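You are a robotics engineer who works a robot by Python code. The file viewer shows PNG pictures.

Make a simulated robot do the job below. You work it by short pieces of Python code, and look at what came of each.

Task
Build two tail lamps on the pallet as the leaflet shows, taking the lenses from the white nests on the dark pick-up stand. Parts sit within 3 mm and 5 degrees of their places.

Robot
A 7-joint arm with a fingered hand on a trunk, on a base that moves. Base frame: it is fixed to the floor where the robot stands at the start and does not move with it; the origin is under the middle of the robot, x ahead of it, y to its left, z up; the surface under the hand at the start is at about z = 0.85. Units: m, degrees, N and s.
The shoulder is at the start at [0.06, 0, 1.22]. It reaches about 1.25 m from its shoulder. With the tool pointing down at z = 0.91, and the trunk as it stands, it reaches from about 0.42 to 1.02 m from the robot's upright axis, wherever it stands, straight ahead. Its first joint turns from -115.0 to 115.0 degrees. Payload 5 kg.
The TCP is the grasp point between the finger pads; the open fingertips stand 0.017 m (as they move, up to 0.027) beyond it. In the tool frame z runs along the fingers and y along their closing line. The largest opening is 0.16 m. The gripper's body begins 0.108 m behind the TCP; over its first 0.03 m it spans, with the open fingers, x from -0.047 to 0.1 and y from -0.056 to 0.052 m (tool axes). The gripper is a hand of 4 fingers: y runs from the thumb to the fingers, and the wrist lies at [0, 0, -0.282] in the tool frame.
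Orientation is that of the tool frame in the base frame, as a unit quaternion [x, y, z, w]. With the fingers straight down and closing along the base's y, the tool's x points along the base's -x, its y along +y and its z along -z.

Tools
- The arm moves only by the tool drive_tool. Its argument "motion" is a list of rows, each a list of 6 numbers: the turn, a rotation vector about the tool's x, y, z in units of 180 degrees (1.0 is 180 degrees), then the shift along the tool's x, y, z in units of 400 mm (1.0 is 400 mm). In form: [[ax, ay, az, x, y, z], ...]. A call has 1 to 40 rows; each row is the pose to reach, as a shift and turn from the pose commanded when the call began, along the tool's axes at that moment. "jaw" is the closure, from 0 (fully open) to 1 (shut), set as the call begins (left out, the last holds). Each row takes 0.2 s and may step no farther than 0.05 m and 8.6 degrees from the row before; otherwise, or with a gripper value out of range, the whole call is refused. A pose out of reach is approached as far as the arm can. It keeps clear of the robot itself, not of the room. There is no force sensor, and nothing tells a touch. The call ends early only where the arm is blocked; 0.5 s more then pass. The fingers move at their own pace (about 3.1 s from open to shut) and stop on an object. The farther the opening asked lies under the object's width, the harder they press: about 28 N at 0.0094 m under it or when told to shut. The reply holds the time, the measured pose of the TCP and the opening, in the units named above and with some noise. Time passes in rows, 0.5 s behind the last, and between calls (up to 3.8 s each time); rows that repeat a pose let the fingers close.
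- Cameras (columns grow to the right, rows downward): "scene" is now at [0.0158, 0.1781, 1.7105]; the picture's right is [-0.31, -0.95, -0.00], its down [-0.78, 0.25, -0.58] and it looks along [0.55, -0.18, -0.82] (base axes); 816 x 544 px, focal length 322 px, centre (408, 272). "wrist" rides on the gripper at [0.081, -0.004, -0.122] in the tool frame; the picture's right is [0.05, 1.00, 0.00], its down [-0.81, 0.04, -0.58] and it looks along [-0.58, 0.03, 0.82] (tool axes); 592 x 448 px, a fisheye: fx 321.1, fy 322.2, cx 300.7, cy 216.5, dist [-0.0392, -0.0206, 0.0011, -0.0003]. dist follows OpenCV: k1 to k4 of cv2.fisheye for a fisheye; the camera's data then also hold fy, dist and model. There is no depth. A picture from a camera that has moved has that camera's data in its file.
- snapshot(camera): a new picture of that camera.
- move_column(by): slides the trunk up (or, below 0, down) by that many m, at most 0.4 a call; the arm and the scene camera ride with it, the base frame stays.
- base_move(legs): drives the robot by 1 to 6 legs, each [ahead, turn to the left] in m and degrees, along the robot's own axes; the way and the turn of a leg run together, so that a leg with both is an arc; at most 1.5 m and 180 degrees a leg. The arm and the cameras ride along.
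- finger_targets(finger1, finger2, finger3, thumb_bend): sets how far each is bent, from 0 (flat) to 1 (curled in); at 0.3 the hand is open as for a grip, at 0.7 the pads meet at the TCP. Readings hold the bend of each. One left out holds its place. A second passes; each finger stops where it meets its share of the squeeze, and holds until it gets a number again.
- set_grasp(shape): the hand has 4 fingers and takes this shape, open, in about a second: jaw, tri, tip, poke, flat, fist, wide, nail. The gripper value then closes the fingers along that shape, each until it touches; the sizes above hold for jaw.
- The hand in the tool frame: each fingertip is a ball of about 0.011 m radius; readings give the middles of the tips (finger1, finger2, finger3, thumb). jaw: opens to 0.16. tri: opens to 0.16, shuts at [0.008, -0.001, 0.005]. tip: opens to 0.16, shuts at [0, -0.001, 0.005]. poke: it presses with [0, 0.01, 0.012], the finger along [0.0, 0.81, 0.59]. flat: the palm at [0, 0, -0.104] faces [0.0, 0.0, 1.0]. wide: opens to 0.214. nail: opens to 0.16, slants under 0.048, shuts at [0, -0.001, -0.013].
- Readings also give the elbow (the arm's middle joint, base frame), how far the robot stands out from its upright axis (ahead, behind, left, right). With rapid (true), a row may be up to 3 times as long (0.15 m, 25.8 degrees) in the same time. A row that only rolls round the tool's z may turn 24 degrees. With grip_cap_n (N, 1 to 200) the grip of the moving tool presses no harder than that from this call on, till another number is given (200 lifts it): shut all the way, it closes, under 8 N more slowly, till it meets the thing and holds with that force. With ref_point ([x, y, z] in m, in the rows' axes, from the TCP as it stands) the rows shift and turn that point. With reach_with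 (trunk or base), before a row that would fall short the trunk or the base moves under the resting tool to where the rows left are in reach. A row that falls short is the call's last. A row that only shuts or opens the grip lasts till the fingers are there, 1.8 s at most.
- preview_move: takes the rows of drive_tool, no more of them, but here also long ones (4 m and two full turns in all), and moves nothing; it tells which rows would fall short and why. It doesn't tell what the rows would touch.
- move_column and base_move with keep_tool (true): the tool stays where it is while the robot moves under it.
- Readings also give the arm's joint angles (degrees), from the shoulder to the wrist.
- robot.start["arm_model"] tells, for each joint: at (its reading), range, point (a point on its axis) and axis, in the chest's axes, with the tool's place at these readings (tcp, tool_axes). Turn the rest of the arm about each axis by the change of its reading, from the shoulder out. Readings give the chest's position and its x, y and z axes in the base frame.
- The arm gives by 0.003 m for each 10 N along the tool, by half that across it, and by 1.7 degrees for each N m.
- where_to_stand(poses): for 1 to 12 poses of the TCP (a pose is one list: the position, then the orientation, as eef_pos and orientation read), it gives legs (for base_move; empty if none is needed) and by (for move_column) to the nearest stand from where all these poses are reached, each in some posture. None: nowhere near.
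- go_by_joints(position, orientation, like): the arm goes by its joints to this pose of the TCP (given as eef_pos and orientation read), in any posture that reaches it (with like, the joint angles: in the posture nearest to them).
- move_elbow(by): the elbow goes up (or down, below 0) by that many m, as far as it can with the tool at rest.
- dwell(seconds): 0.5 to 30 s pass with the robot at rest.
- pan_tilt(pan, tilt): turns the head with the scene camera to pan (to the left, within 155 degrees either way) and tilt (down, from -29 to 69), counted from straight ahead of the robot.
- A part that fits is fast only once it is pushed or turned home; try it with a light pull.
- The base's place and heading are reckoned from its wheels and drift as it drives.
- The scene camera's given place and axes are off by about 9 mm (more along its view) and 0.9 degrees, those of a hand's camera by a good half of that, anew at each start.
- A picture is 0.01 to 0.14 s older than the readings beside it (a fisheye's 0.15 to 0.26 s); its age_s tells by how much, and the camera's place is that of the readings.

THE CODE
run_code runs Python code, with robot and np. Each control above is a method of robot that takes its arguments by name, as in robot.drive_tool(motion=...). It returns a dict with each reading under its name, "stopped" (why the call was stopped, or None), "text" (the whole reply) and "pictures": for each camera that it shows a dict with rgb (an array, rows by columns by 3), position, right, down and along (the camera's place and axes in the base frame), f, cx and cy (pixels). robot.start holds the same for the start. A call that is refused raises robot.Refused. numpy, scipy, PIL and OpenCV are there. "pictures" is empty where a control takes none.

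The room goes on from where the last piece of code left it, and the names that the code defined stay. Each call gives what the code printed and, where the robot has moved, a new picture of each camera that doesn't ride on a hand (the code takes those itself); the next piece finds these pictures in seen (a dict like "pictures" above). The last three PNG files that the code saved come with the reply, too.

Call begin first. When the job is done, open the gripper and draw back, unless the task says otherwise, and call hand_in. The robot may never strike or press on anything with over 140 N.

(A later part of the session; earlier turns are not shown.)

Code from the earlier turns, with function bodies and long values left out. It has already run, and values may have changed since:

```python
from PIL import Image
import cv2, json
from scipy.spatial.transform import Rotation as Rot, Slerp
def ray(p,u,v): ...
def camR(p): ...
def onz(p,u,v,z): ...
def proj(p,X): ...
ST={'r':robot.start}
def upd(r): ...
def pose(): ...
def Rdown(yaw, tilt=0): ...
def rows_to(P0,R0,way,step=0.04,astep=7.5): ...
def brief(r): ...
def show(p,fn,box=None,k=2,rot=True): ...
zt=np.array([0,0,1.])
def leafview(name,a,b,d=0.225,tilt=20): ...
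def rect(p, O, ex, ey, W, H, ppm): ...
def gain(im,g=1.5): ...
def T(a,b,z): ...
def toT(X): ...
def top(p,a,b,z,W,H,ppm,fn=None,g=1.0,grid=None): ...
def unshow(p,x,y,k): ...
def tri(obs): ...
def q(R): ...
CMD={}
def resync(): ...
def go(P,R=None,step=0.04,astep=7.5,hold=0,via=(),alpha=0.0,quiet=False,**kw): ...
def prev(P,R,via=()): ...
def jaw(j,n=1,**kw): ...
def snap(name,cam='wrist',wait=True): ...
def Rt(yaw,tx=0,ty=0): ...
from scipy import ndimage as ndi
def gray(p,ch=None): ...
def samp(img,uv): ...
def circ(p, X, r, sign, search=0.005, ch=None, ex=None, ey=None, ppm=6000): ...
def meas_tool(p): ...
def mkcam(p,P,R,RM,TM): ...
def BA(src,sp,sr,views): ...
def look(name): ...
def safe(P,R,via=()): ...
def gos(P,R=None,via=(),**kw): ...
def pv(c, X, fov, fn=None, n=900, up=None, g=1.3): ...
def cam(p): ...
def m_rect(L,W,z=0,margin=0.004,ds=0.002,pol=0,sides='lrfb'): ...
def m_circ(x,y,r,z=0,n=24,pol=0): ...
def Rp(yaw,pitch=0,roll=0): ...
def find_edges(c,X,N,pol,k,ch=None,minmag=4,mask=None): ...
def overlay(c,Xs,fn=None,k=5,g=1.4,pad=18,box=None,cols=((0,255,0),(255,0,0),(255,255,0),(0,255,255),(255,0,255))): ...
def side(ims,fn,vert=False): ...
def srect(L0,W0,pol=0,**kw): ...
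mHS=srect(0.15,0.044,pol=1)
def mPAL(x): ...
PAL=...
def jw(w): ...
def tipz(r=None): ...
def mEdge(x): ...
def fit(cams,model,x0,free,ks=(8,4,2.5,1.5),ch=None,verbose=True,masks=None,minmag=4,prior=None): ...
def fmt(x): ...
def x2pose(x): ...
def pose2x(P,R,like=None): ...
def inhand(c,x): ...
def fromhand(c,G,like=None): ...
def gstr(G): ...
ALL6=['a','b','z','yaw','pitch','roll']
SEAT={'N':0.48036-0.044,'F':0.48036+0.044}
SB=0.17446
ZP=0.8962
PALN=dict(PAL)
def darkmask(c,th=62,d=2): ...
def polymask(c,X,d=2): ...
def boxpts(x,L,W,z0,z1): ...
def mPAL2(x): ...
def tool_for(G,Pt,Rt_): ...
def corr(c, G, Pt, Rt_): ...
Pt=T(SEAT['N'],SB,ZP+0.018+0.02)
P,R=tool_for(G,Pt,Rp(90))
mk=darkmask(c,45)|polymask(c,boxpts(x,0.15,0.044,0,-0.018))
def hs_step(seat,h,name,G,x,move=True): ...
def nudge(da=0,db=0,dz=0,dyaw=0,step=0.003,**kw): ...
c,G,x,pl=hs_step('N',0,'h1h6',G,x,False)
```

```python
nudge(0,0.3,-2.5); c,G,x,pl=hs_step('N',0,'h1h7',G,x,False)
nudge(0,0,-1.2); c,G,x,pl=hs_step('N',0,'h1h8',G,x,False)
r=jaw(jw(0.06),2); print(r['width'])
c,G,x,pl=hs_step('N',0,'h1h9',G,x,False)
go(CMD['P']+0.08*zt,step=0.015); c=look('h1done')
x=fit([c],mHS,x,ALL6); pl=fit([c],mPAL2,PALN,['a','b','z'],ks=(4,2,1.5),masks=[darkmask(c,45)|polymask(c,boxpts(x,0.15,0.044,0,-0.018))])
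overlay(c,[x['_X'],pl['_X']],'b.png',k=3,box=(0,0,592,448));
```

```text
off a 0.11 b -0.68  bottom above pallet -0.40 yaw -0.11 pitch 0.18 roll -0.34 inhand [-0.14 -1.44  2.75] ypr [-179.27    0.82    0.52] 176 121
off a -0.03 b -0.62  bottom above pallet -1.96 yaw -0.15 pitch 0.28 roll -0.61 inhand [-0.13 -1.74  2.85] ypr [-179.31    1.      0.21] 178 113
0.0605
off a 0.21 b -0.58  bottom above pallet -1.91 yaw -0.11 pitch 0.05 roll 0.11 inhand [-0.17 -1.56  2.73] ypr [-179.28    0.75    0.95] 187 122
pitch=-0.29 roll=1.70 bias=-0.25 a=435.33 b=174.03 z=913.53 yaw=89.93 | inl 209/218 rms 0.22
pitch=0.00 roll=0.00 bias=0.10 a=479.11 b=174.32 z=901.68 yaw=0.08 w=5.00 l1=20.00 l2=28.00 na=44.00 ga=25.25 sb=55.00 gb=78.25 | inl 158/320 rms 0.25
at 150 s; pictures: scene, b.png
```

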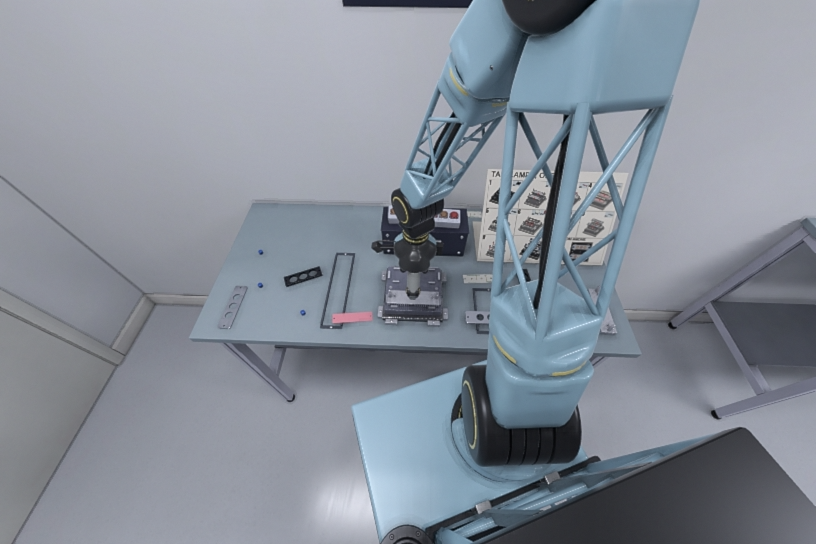

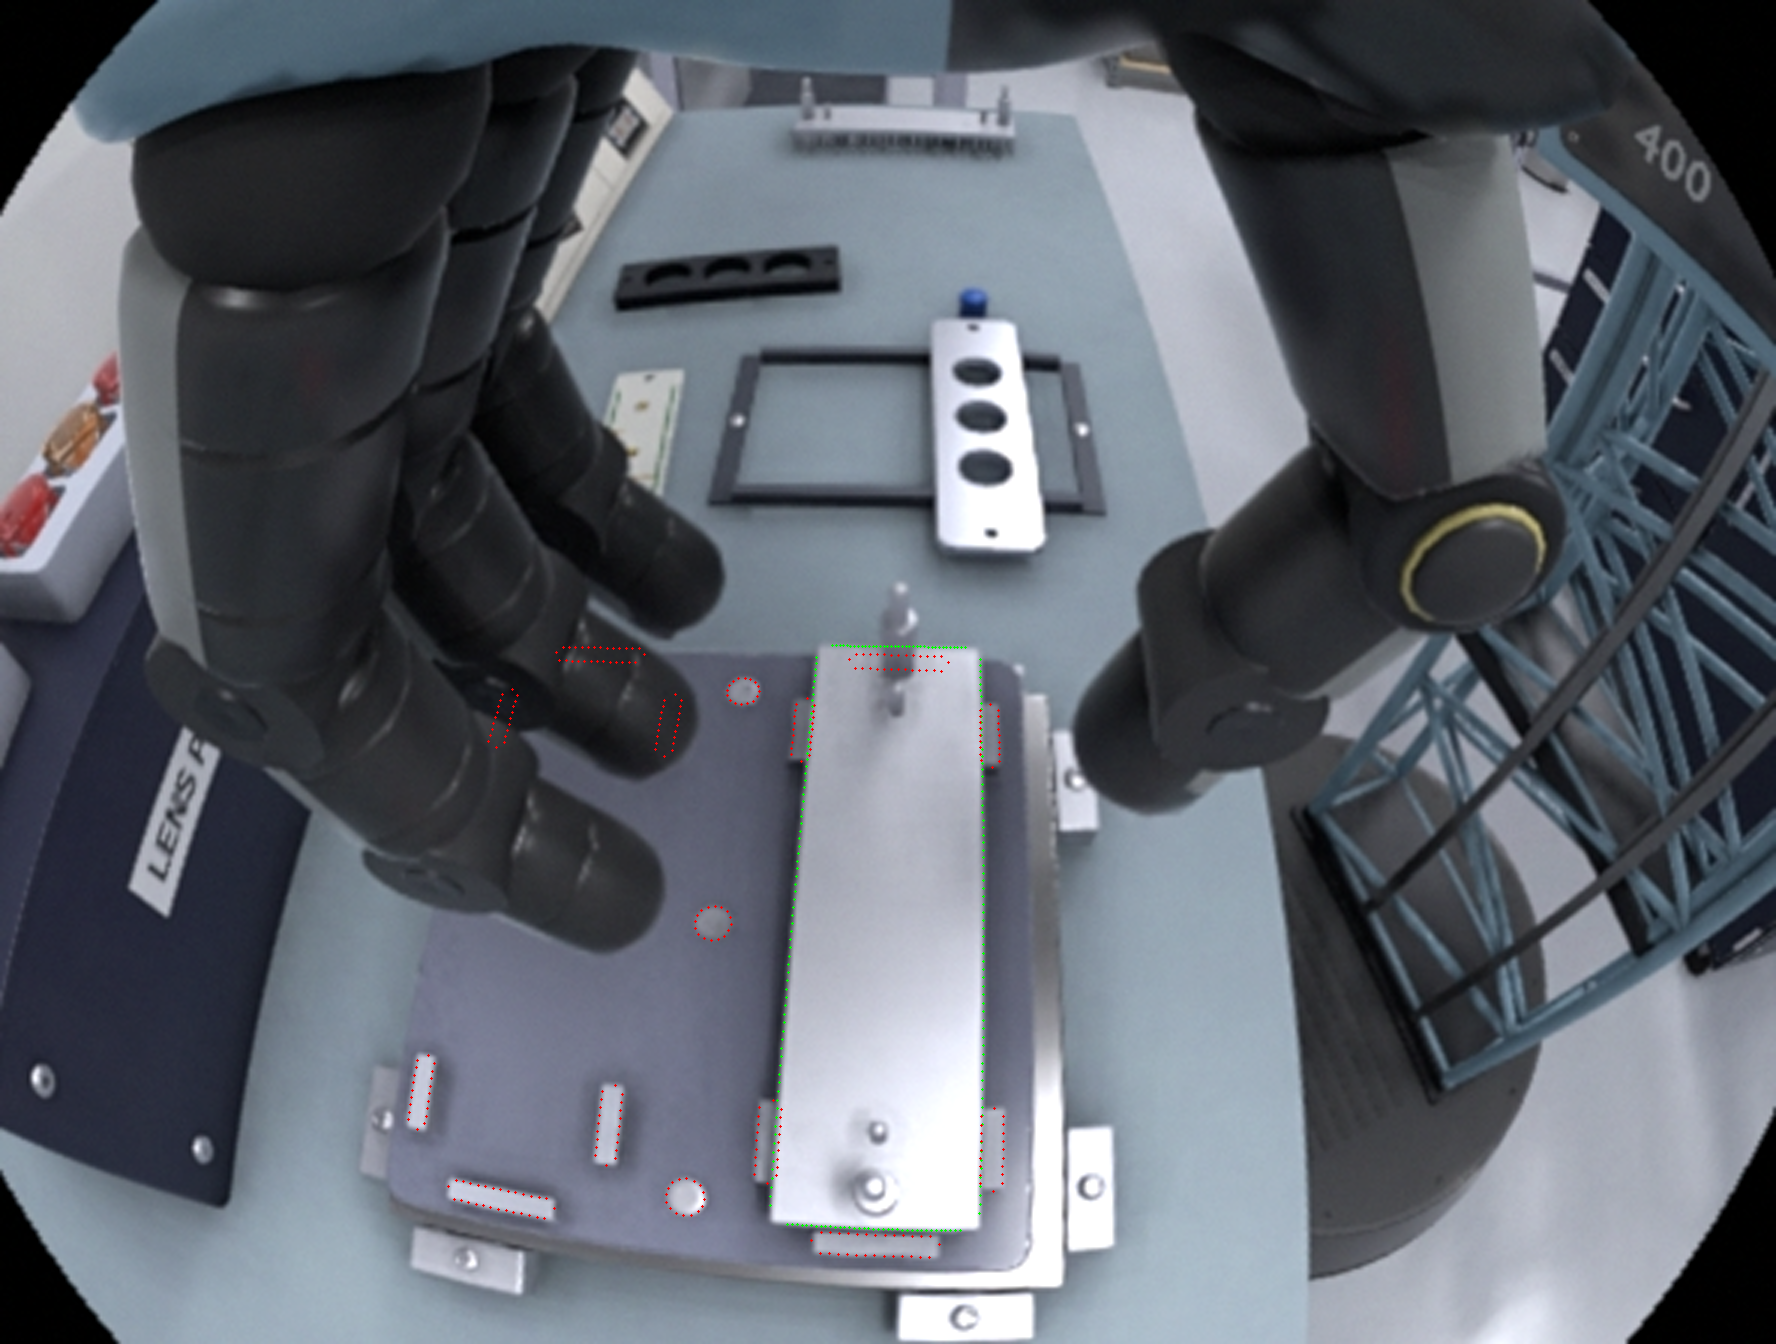

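```python
jaw(jw(0.068),1)
gos(T(0.441,-0.395,0.94),Rt(-2),via=[(T(0.48,-0.05,1.0),Rt(-60)),(T(0.441,-0.395,0.99),Rt(-2))]); c=look('h2p')
H2=fit([c],mHS,dict(a=0.441,b=-0.395,z=0.868,yaw=-2,bias=-0.25),['a','b','z','yaw'])
overlay(c,H2['_X'],'a.png',k=2,box=(0,0,592,448)); brief(ST['r'])
assert H2['_n']>170
R=Rt(H2['yaw']); P=T(H2['a'],H2['b'],0.8695)+R.apply([0,0.001,0])
go(P+0.02*zt,R); go(P,R,step=0.008)
c=look('h2g0'); x=fit([c],mHS,H2,['a','b','z','yaw']); print(gstr(inhand(c,x)))
r=jaw(1,3,grip_cap_n=18); print(r['width'],r['fingertips'])
c=look('h2g1'); x=fit([c],mHS,x,ALL6); print(gstr(inhand(c,x))); G=inhand(c,x)
go(P+0.04*zt,step=0.01); c=look('h2g2'); x=fit([c],mHS,fromhand(c,G,x),ALL6); G=inhand(c,x); print(gstr(G),ST['r']['width'])
overlay(c,x['_X'],'b.png',k=2,box=(0,0,592,448)); brief(ST['r'])
```

```text
pitch=0.00 roll=0.00 bias=-0.25 a=441.62 b=-396.51 z=869.36 yaw=-1.91 | inl 192/218 rms 0.20
t 155.3 pos [0.2764, -0.5241, 0.9384] q [0.195, 0.981, 0.0, -0.001] w 0.0677 stop None J [94.0, 38.7, 32.5, 118.3, -37.5, 33.5, -102.5]
pitch=0.00 roll=0.00 bias=-0.25 a=441.51 b=-395.59 z=868.76 yaw=-1.92 | inl 178/218 rms 0.23
inhand [ 0.4  -0.6   0.68] ypr [ 0.12 -0.08 -0.04]
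0.04 [[0.0303, 0.0309, 0.0067], [-0.0004, 0.0313, 0.0065], [-0.0294, 0.0313, 0.0066], [0.0004, -0.0308, 0.0038]]
pitch=-0.42 roll=-1.08 bias=-0.25 a=441.57 b=-394.86 z=869.00 yaw=-1.72 | inl 160/218 rms 0.18
inhand [0.36 0.09 0.36] ypr [ 0.34 -0.55 -1.16]
pitch=-0.73 roll=-1.55 bias=-0.25 a=441.57 b=-395.64 z=908.53 yaw=-1.48 | inl 102/218 rms 0.21
inhand [0.23 0.22 1.05] ypr [ 0.48 -0.82 -1.62] 0.04
t 162.1 pos [0.2754, -0.5244, 0.9095] q [0.194, 0.981, 0.001, 0.0] w 0.04 stop None J [91.7, 41.1, 29.5, 118.2, -39.4, 30.7, -101.0]
at 162 s; pictures: scene, a.png, b.png
```

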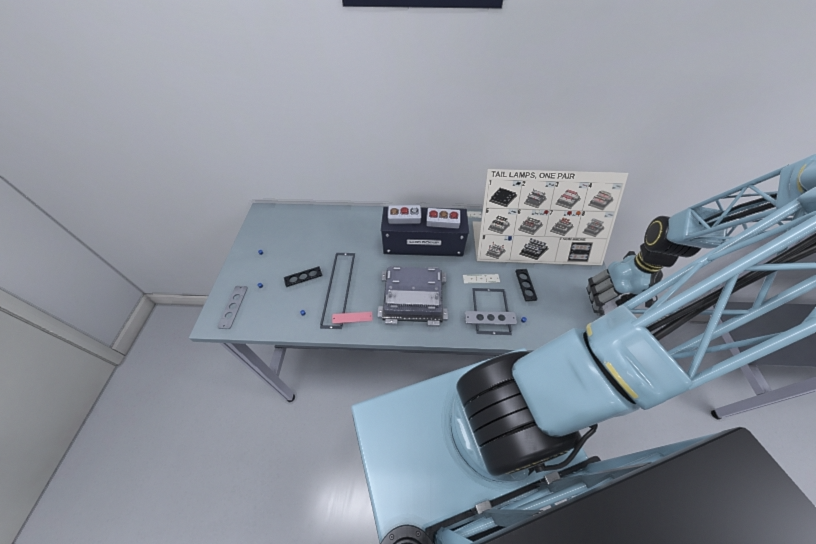

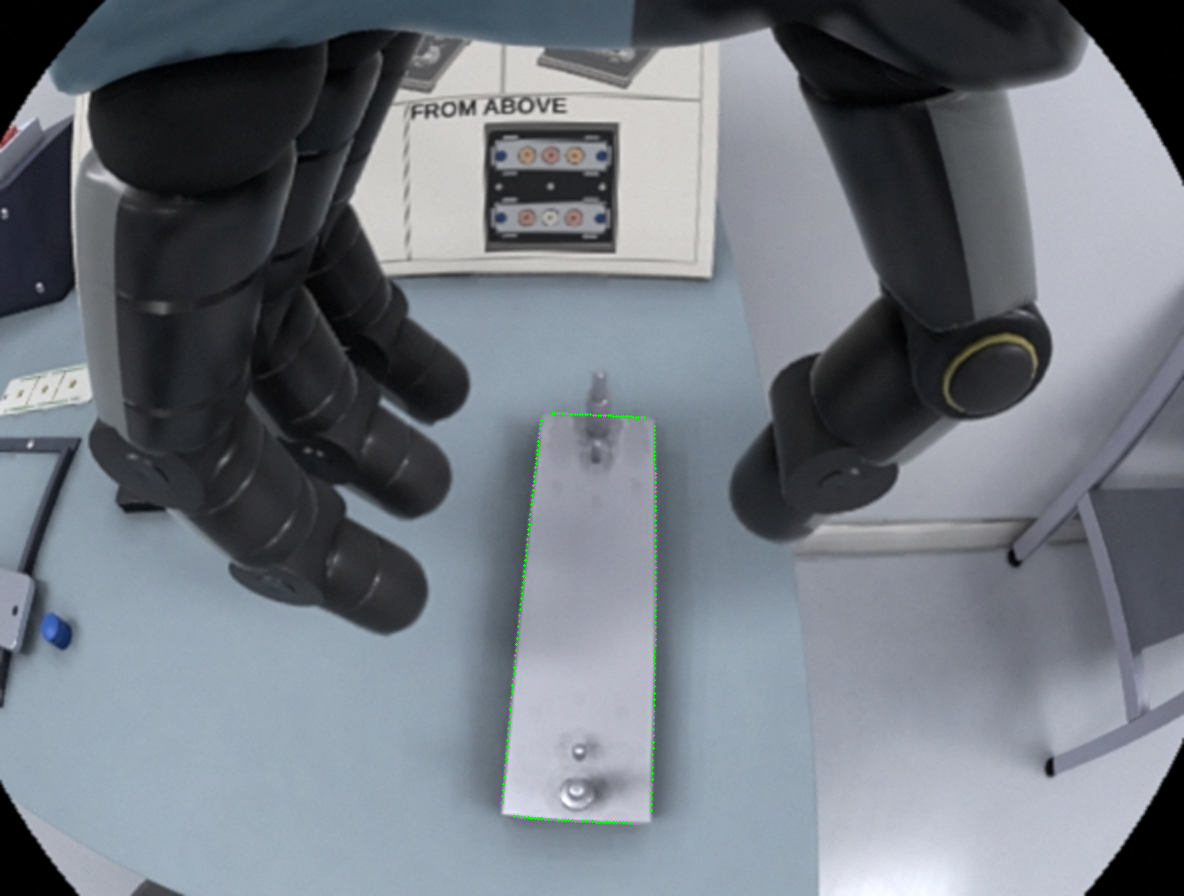

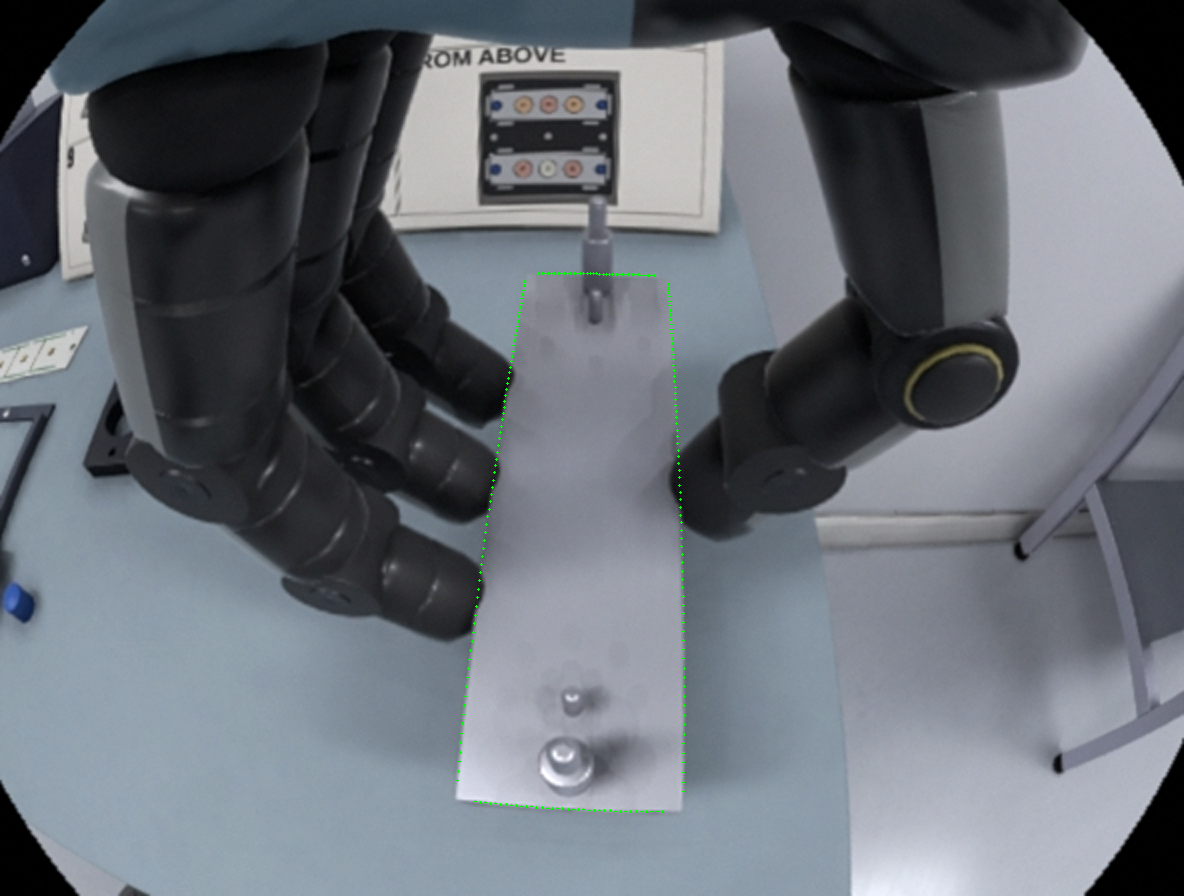

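```python
Pt=T(SEAT['F'],SB,ZP+0.018+0.02); P,R=tool_for(G,Pt,Rp(-90))
gos(P,R,via=[(T(0.441,-0.39,0.98),Rt(-2)),(T(0.49,-0.05,1.0),Rt(-90)),(P+0.06*zt,R)],step=0.03)
c,G,x,pl=hs_step('F',0.010,'h2h1',G,x)
c,G,x,pl=hs_step('F',0.0065,'h2h2',G,x,False)
overlay(c,[x['_X'],pl['_X']],'b.png',k=3,box=(0,0,592,448)); brief(ST['r'])
```

```text
off a 1.65 b 1.21  bottom above pallet 20.24 yaw -0.30 pitch 0.48 roll 0.18 inhand [ 0.02 -0.4   1.22] ypr [ 0.29 -0.47 -1.45] 168 86
off a -0.75 b -0.88  bottom above pallet 8.97 yaw 0.18 pitch -0.11 roll 0.85 inhand [ 0.03 -0.45  1.17] ypr [ 0.32 -0.54 -0.69] 172 98
t 169.6 pos [0.5503, -0.0202, 0.9247] q [0.821, 0.57, 0.011, 0.009] w 0.0392 stop None J [11.4, 31.0, 10.4, 130.3, -17.6, 18.3, 34.6]
at 170 s; pictures: scene, b.png
```

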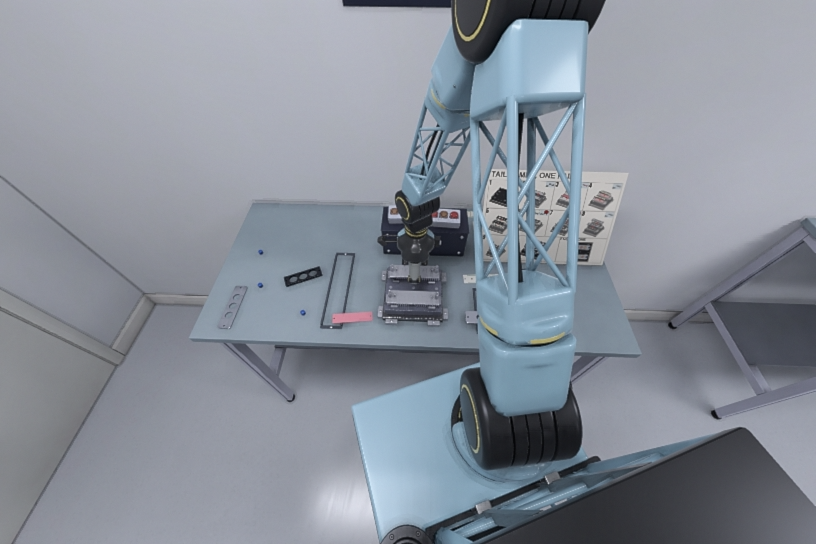

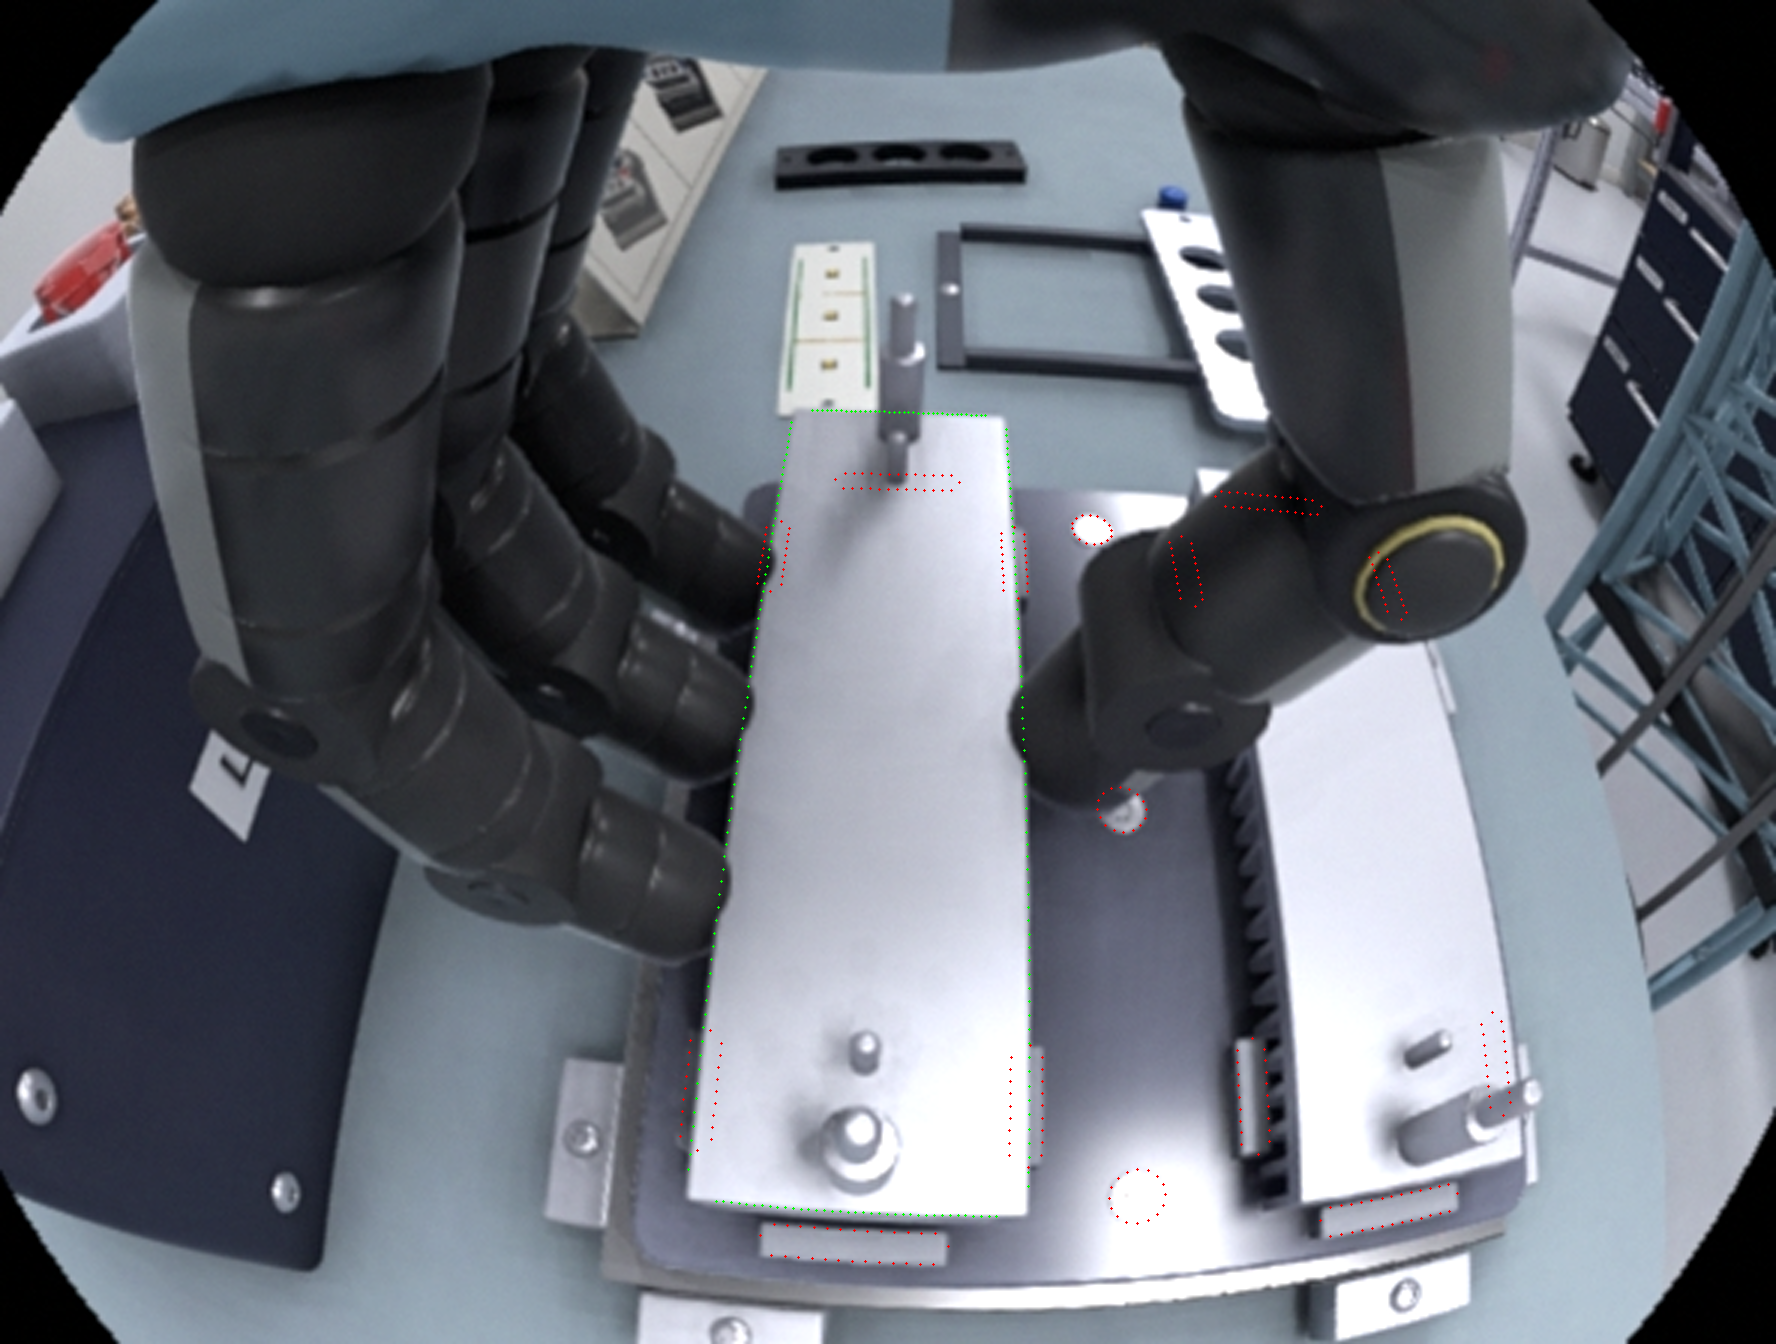

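```python
def hs_off(x,pl,seat):
    s=0.044*(1 if seat=='F' else -1); yaw=0.08+(90 if x['yaw']>0 else -90)
    return (x['a']-pl['a']-s)*1e3,(x['b']-pl['b'])*1e3,(x['z']-0.018-pl['z']+0.005)*1e3,x['yaw']-yaw
for i in range(6):
    da,db,h,dy=hs_off(x,pl,'F')
    if abs(da)<0.35 and abs(db)<0.4 and abs(dy)<0.2 and h<7: break
    nudge(-0.6*da,-0.6*db,0.8*(6-h),-0.5*dy); c,G,x,pl=hs_step('F',0,'h2s%d'%i,G,x,False)
for i in range(3):
    da,db,h,dy=hs_off(x,pl,'F')
    nudge(-0.4*da,-0.4*db,-min(2.5,h+1.7)); c,G,x,pl=hs_step('F',0,'h2t%d'%i,G,x,False)
overlay(c,[x['_X'],pl['_X']],'b.png',k=2,box=(0,0,592,448));
```

```text
off a -0.14 b -0.61  bottom above pallet 6.55 yaw 0.24 pitch -0.03 roll 0.17 inhand [ 0.05 -0.4   1.17] ypr [ 0.33 -0.43 -1.45] 178 82
off a -0.65 b -0.22  bottom above pallet 5.19 yaw -0.32 pitch -0.11 roll 0.98 inhand [ 0.04 -0.45  1.18] ypr [ 0.32 -0.58 -0.55] 181 83
off a -0.26 b 0.17  bottom above pallet 6.72 yaw 0.18 pitch -0.08 roll 0.38 inhand [ 0.05 -0.41  1.18] ypr [ 0.33 -0.48 -1.2 ] 180 82
off a -0.22 b 0.33  bottom above pallet 3.94 yaw 0.25 pitch -0.36 roll 2.06 inhand [ 0.04 -0.51  1.15] ypr [ 0.34 -0.7   0.43] 182 79
off a -0.73 b 0.09  bottom above pallet 1.37 yaw 0.14 pitch -0.21 roll 1.68 inhand [ 0.05 -0.49  1.2 ] ypr [ 0.33 -0.74  0.09] 182 88
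off a -0.46 b -0.15  bottom above pallet -0.66 yaw 0.17 pitch -0.30 roll 2.05 inhand [ 0.09 -0.52  1.16] ypr [ 0.34 -0.75  0.5 ] 177 89
at 176 s; pictures: scene, b.png
```

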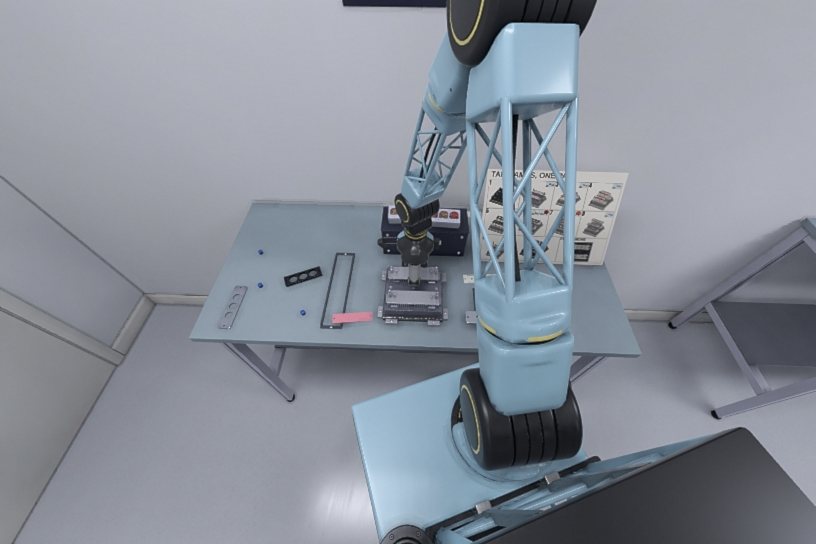

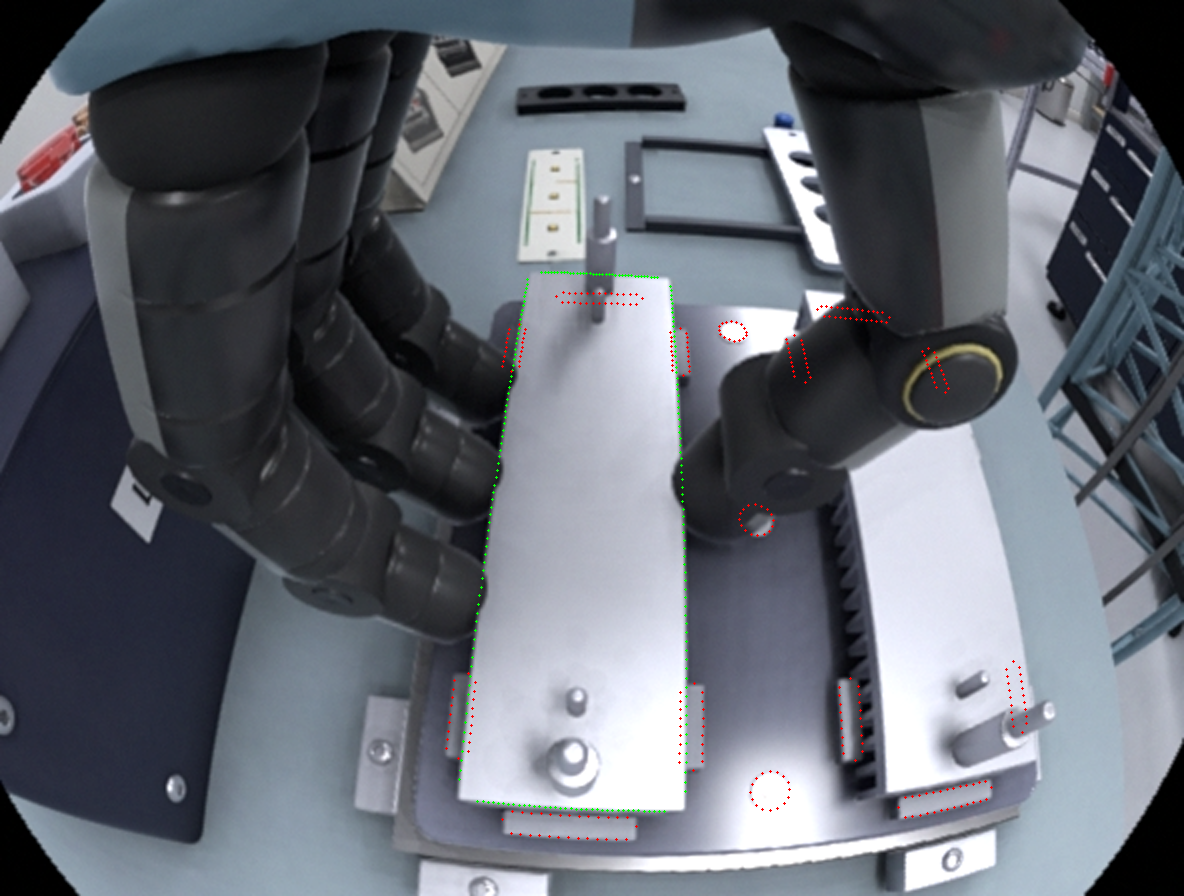

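```python
nudge(0,0,-1.0); jaw(jw(0.056),2); go(CMD['P']+0.08*zt,step=0.015); jaw(0.3,2)
gos(T(0.48,0.175,1.0),Rt(-90)); c1=look('hs_a')
gos(T(0.47,0.175,1.0),Rt(0)); c2=look('hs_b')
gos(T(0.48,0.175,1.0),Rt(90)); c3=look('hs_c')
ims=[]
for c in (c1,c2,c3):
    xs=[fit([c],mHS,dict(a=SEAT[s],b=SB,z=0.9135,yaw=90,bias=-0.25),['a','b','z','yaw'],masks=[darkmask(c,45)]) for s in 'NF']
    mk=darkmask(c,45)
    for x in xs: mk|=polymask(c,boxpts(x,0.15,0.044,0,-0.018))
    pl=fit([c],mPAL2,PALN,['a','b','z'],ks=(4,2,1.5),masks=[mk])
    ims.append(overlay(c,[xs[0]['_X'],xs[1]['_X'],pl['_X']],None,k=2.5,g=1.1))
side(ims,'a.png')
gos(T(0.40,0.355,0.94),Rt(0,0,-10)); c=look('p1a'); show(c,'b.png',k=2.5); brief(ST['r'])
```

```text
pitch=0.00 roll=0.00 bias=-0.25 a=437.83 b=174.86 z=913.71 yaw=90.01 | inl 172/218 rms 0.22
pitch=0.00 roll=0.00 bias=-0.25 a=525.31 b=175.80 z=916.64 yaw=90.18 | inl 181/218 rms 0.19
pitch=0.00 roll=0.00 bias=0.10 a=481.39 b=175.44 z=902.59 yaw=0.08 w=5.00 l1=20.00 l2=28.00 na=44.00 ga=25.25 sb=55.00 gb=78.25 | inl 93/320 rms 0.30
pitch=0.00 roll=0.00 bias=-0.25 a=435.82 b=173.01 z=914.81 yaw=89.88 | inl 177/218 rms 0.21
pitch=0.00 roll=0.00 bias=-0.25 a=522.13 b=174.09 z=916.47 yaw=89.97 | inl 176/218 rms 0.23
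pitch=0.00 roll=0.00 bias=0.10 a=479.93 b=174.15 z=901.33 yaw=0.08 w=5.00 l1=20.00 l2=28.00 na=44.00 ga=25.25 sb=55.00 gb=78.25 | inl 82/320 rms 0.27
pitch=0.00 roll=0.00 bias=-0.25 a=437.29 b=173.79 z=912.82 yaw=89.94 | inl 202/218 rms 0.21
pitch=0.00 roll=0.00 bias=-0.25 a=525.09 b=173.83 z=913.90 yaw=90.11 | inl 206/218 rms 0.22
pitch=0.00 roll=0.00 bias=0.10 a=480.71 b=173.82 z=900.94 yaw=0.08 w=5.00 l1=20.00 l2=28.00 na=44.00 ga=25.25 sb=55.00 gb=78.25 | inl 92/320 rms 0.30
t 196.9 pos [0.4993, 0.1948, 0.9404] q [0.177, 0.98, -0.016, 0.087] w 0.1072 stop None J [-11.7, 28.6, 18.7, 135.4, -58.4, 19.3, 14.0]
at 197 s; pictures: scene, a.png, b.png
```

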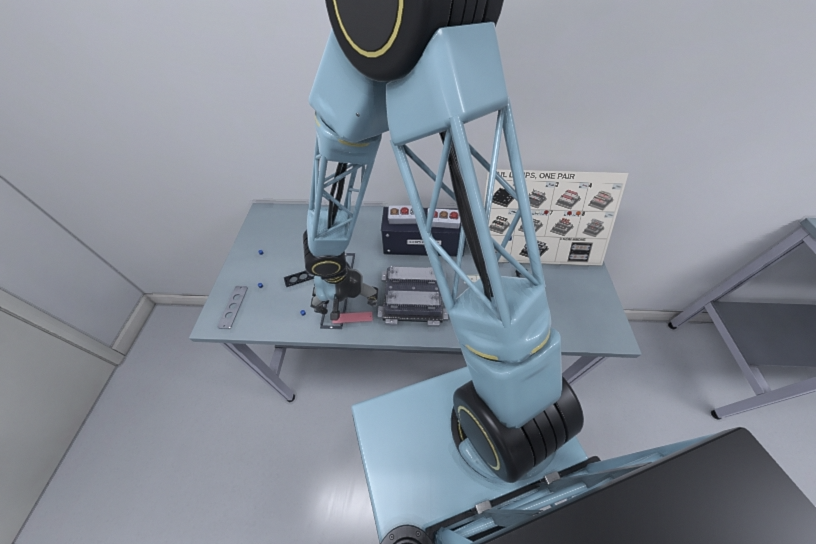

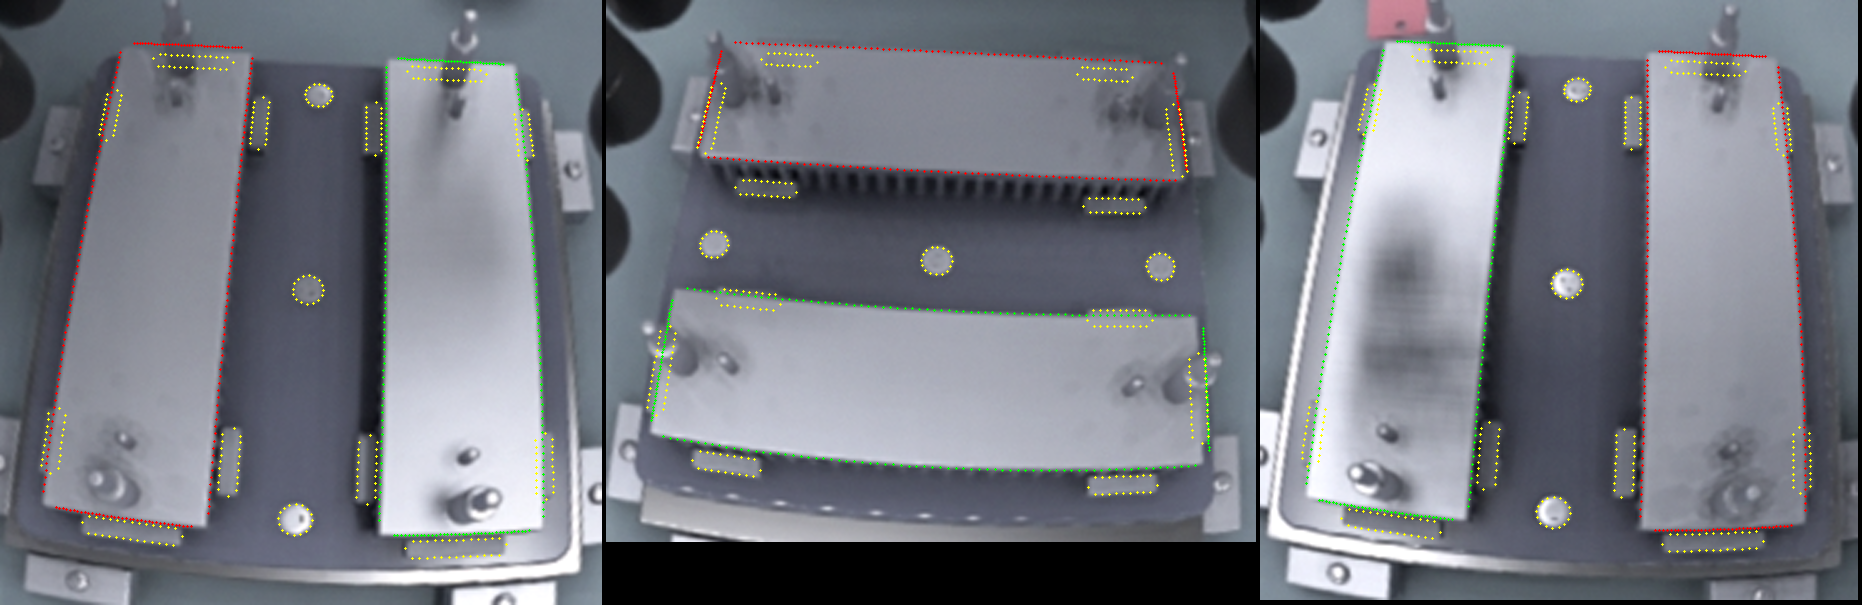

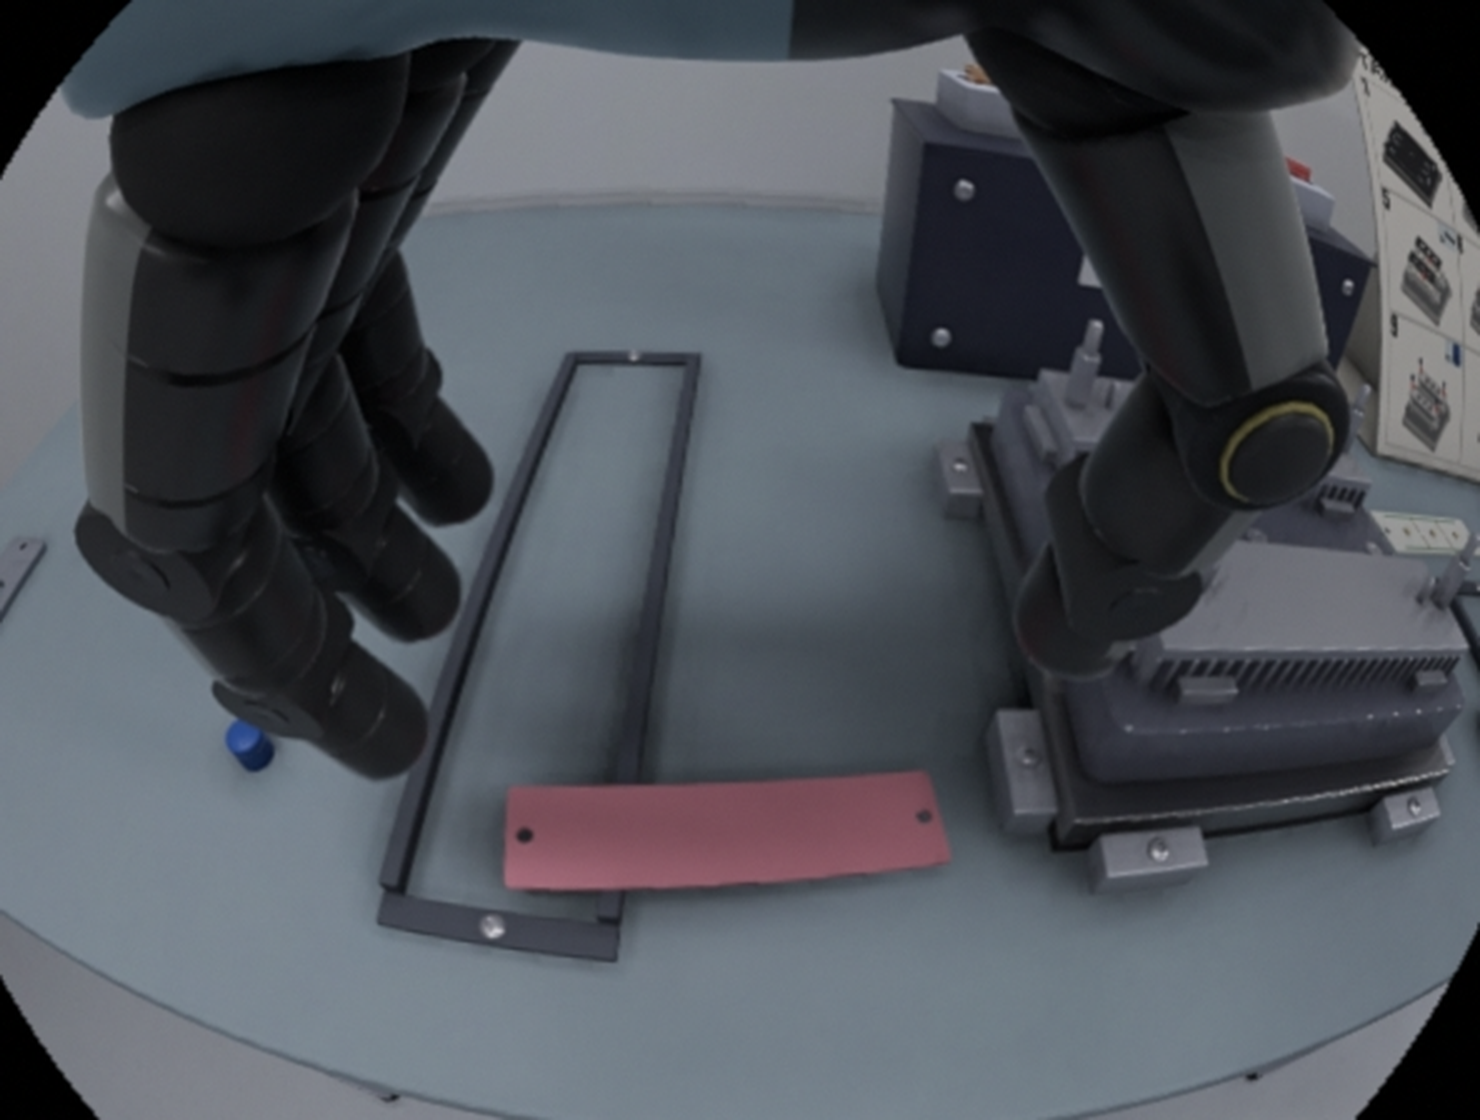

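```python
def travel(P,R,zs=1.0,step=0.04,mid=None,**kw):
    # up, across, down
    P0=CMD['P']; via=[]
    if P0[2]<zs-1e-4: via.append((np.array([P0[0],P0[1],zs]),CMD['R']))
    if mid: via+=mid
    if P[2]<zs-1e-4: via.append((np.array([P[0],P[1],zs]),R))
    assert safe(P,R,via)
    if len(rows_to(P0,CMD['R'],via+[(P,R)],step))>38:
        for v in via: go(*v,step=step)
        return go(P,R,step=step,**kw)
    return go(P,R,via=via,step=step,**kw)
travel(T(0.45,0.36,1.02),Rt(0),1.02)
upd(robot.set_grasp(shape='nail')); r=jaw(jw(0.04),2,grip_cap_n=5); print(r['width'],r['fingertips'])
c=look('nail40')
def tool2w(c,X): return c['toolP']+c['toolR'].apply(X)
def toolplane(c,fn,W=0.16,H=0.06,z0=-0.015,x0=0,ppm=11000,g=2.0):
    R=c['toolR']; im=gain(rect(c,tool2w(c,[x0,0,z0]),-R.apply([0,1,0]),R.apply([0,0,1]),W,H,ppm),g).copy()
    for z in range(-40,16,5): y=int((z/1000-z0+H/2)*ppm); cv2.line(im,(0,y),(im.shape[1],y),(255,255,0),1); cv2.putText(im,str(z),(3,y-3),0,0.5,(255,255,0),1)
    for y in range(-80,81,10): u=int((W/2-y/1000)*ppm); cv2.line(im,(u,0),(u,im.shape[0]),(0,255,255),1); cv2.putText(im,str(y),(u+2,15),0,0.5,(0,255,255),1)
    if fn: Image.fromarray(im).save(fn)
    return im
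toolplane(c,'a.png')
show(gain(c['rgb'],1.8),'b.png',box=(150,150,450,290),k=6)
```

```text
0.0401 [[0.0306, 0.1218, -0.0131], [0.0006, 0.0307, -0.012], [-0.0291, 0.1225, -0.0127], [0.0001, -0.033, -0.0136]]
at 203 s; pictures: scene, a.png, b.png
```

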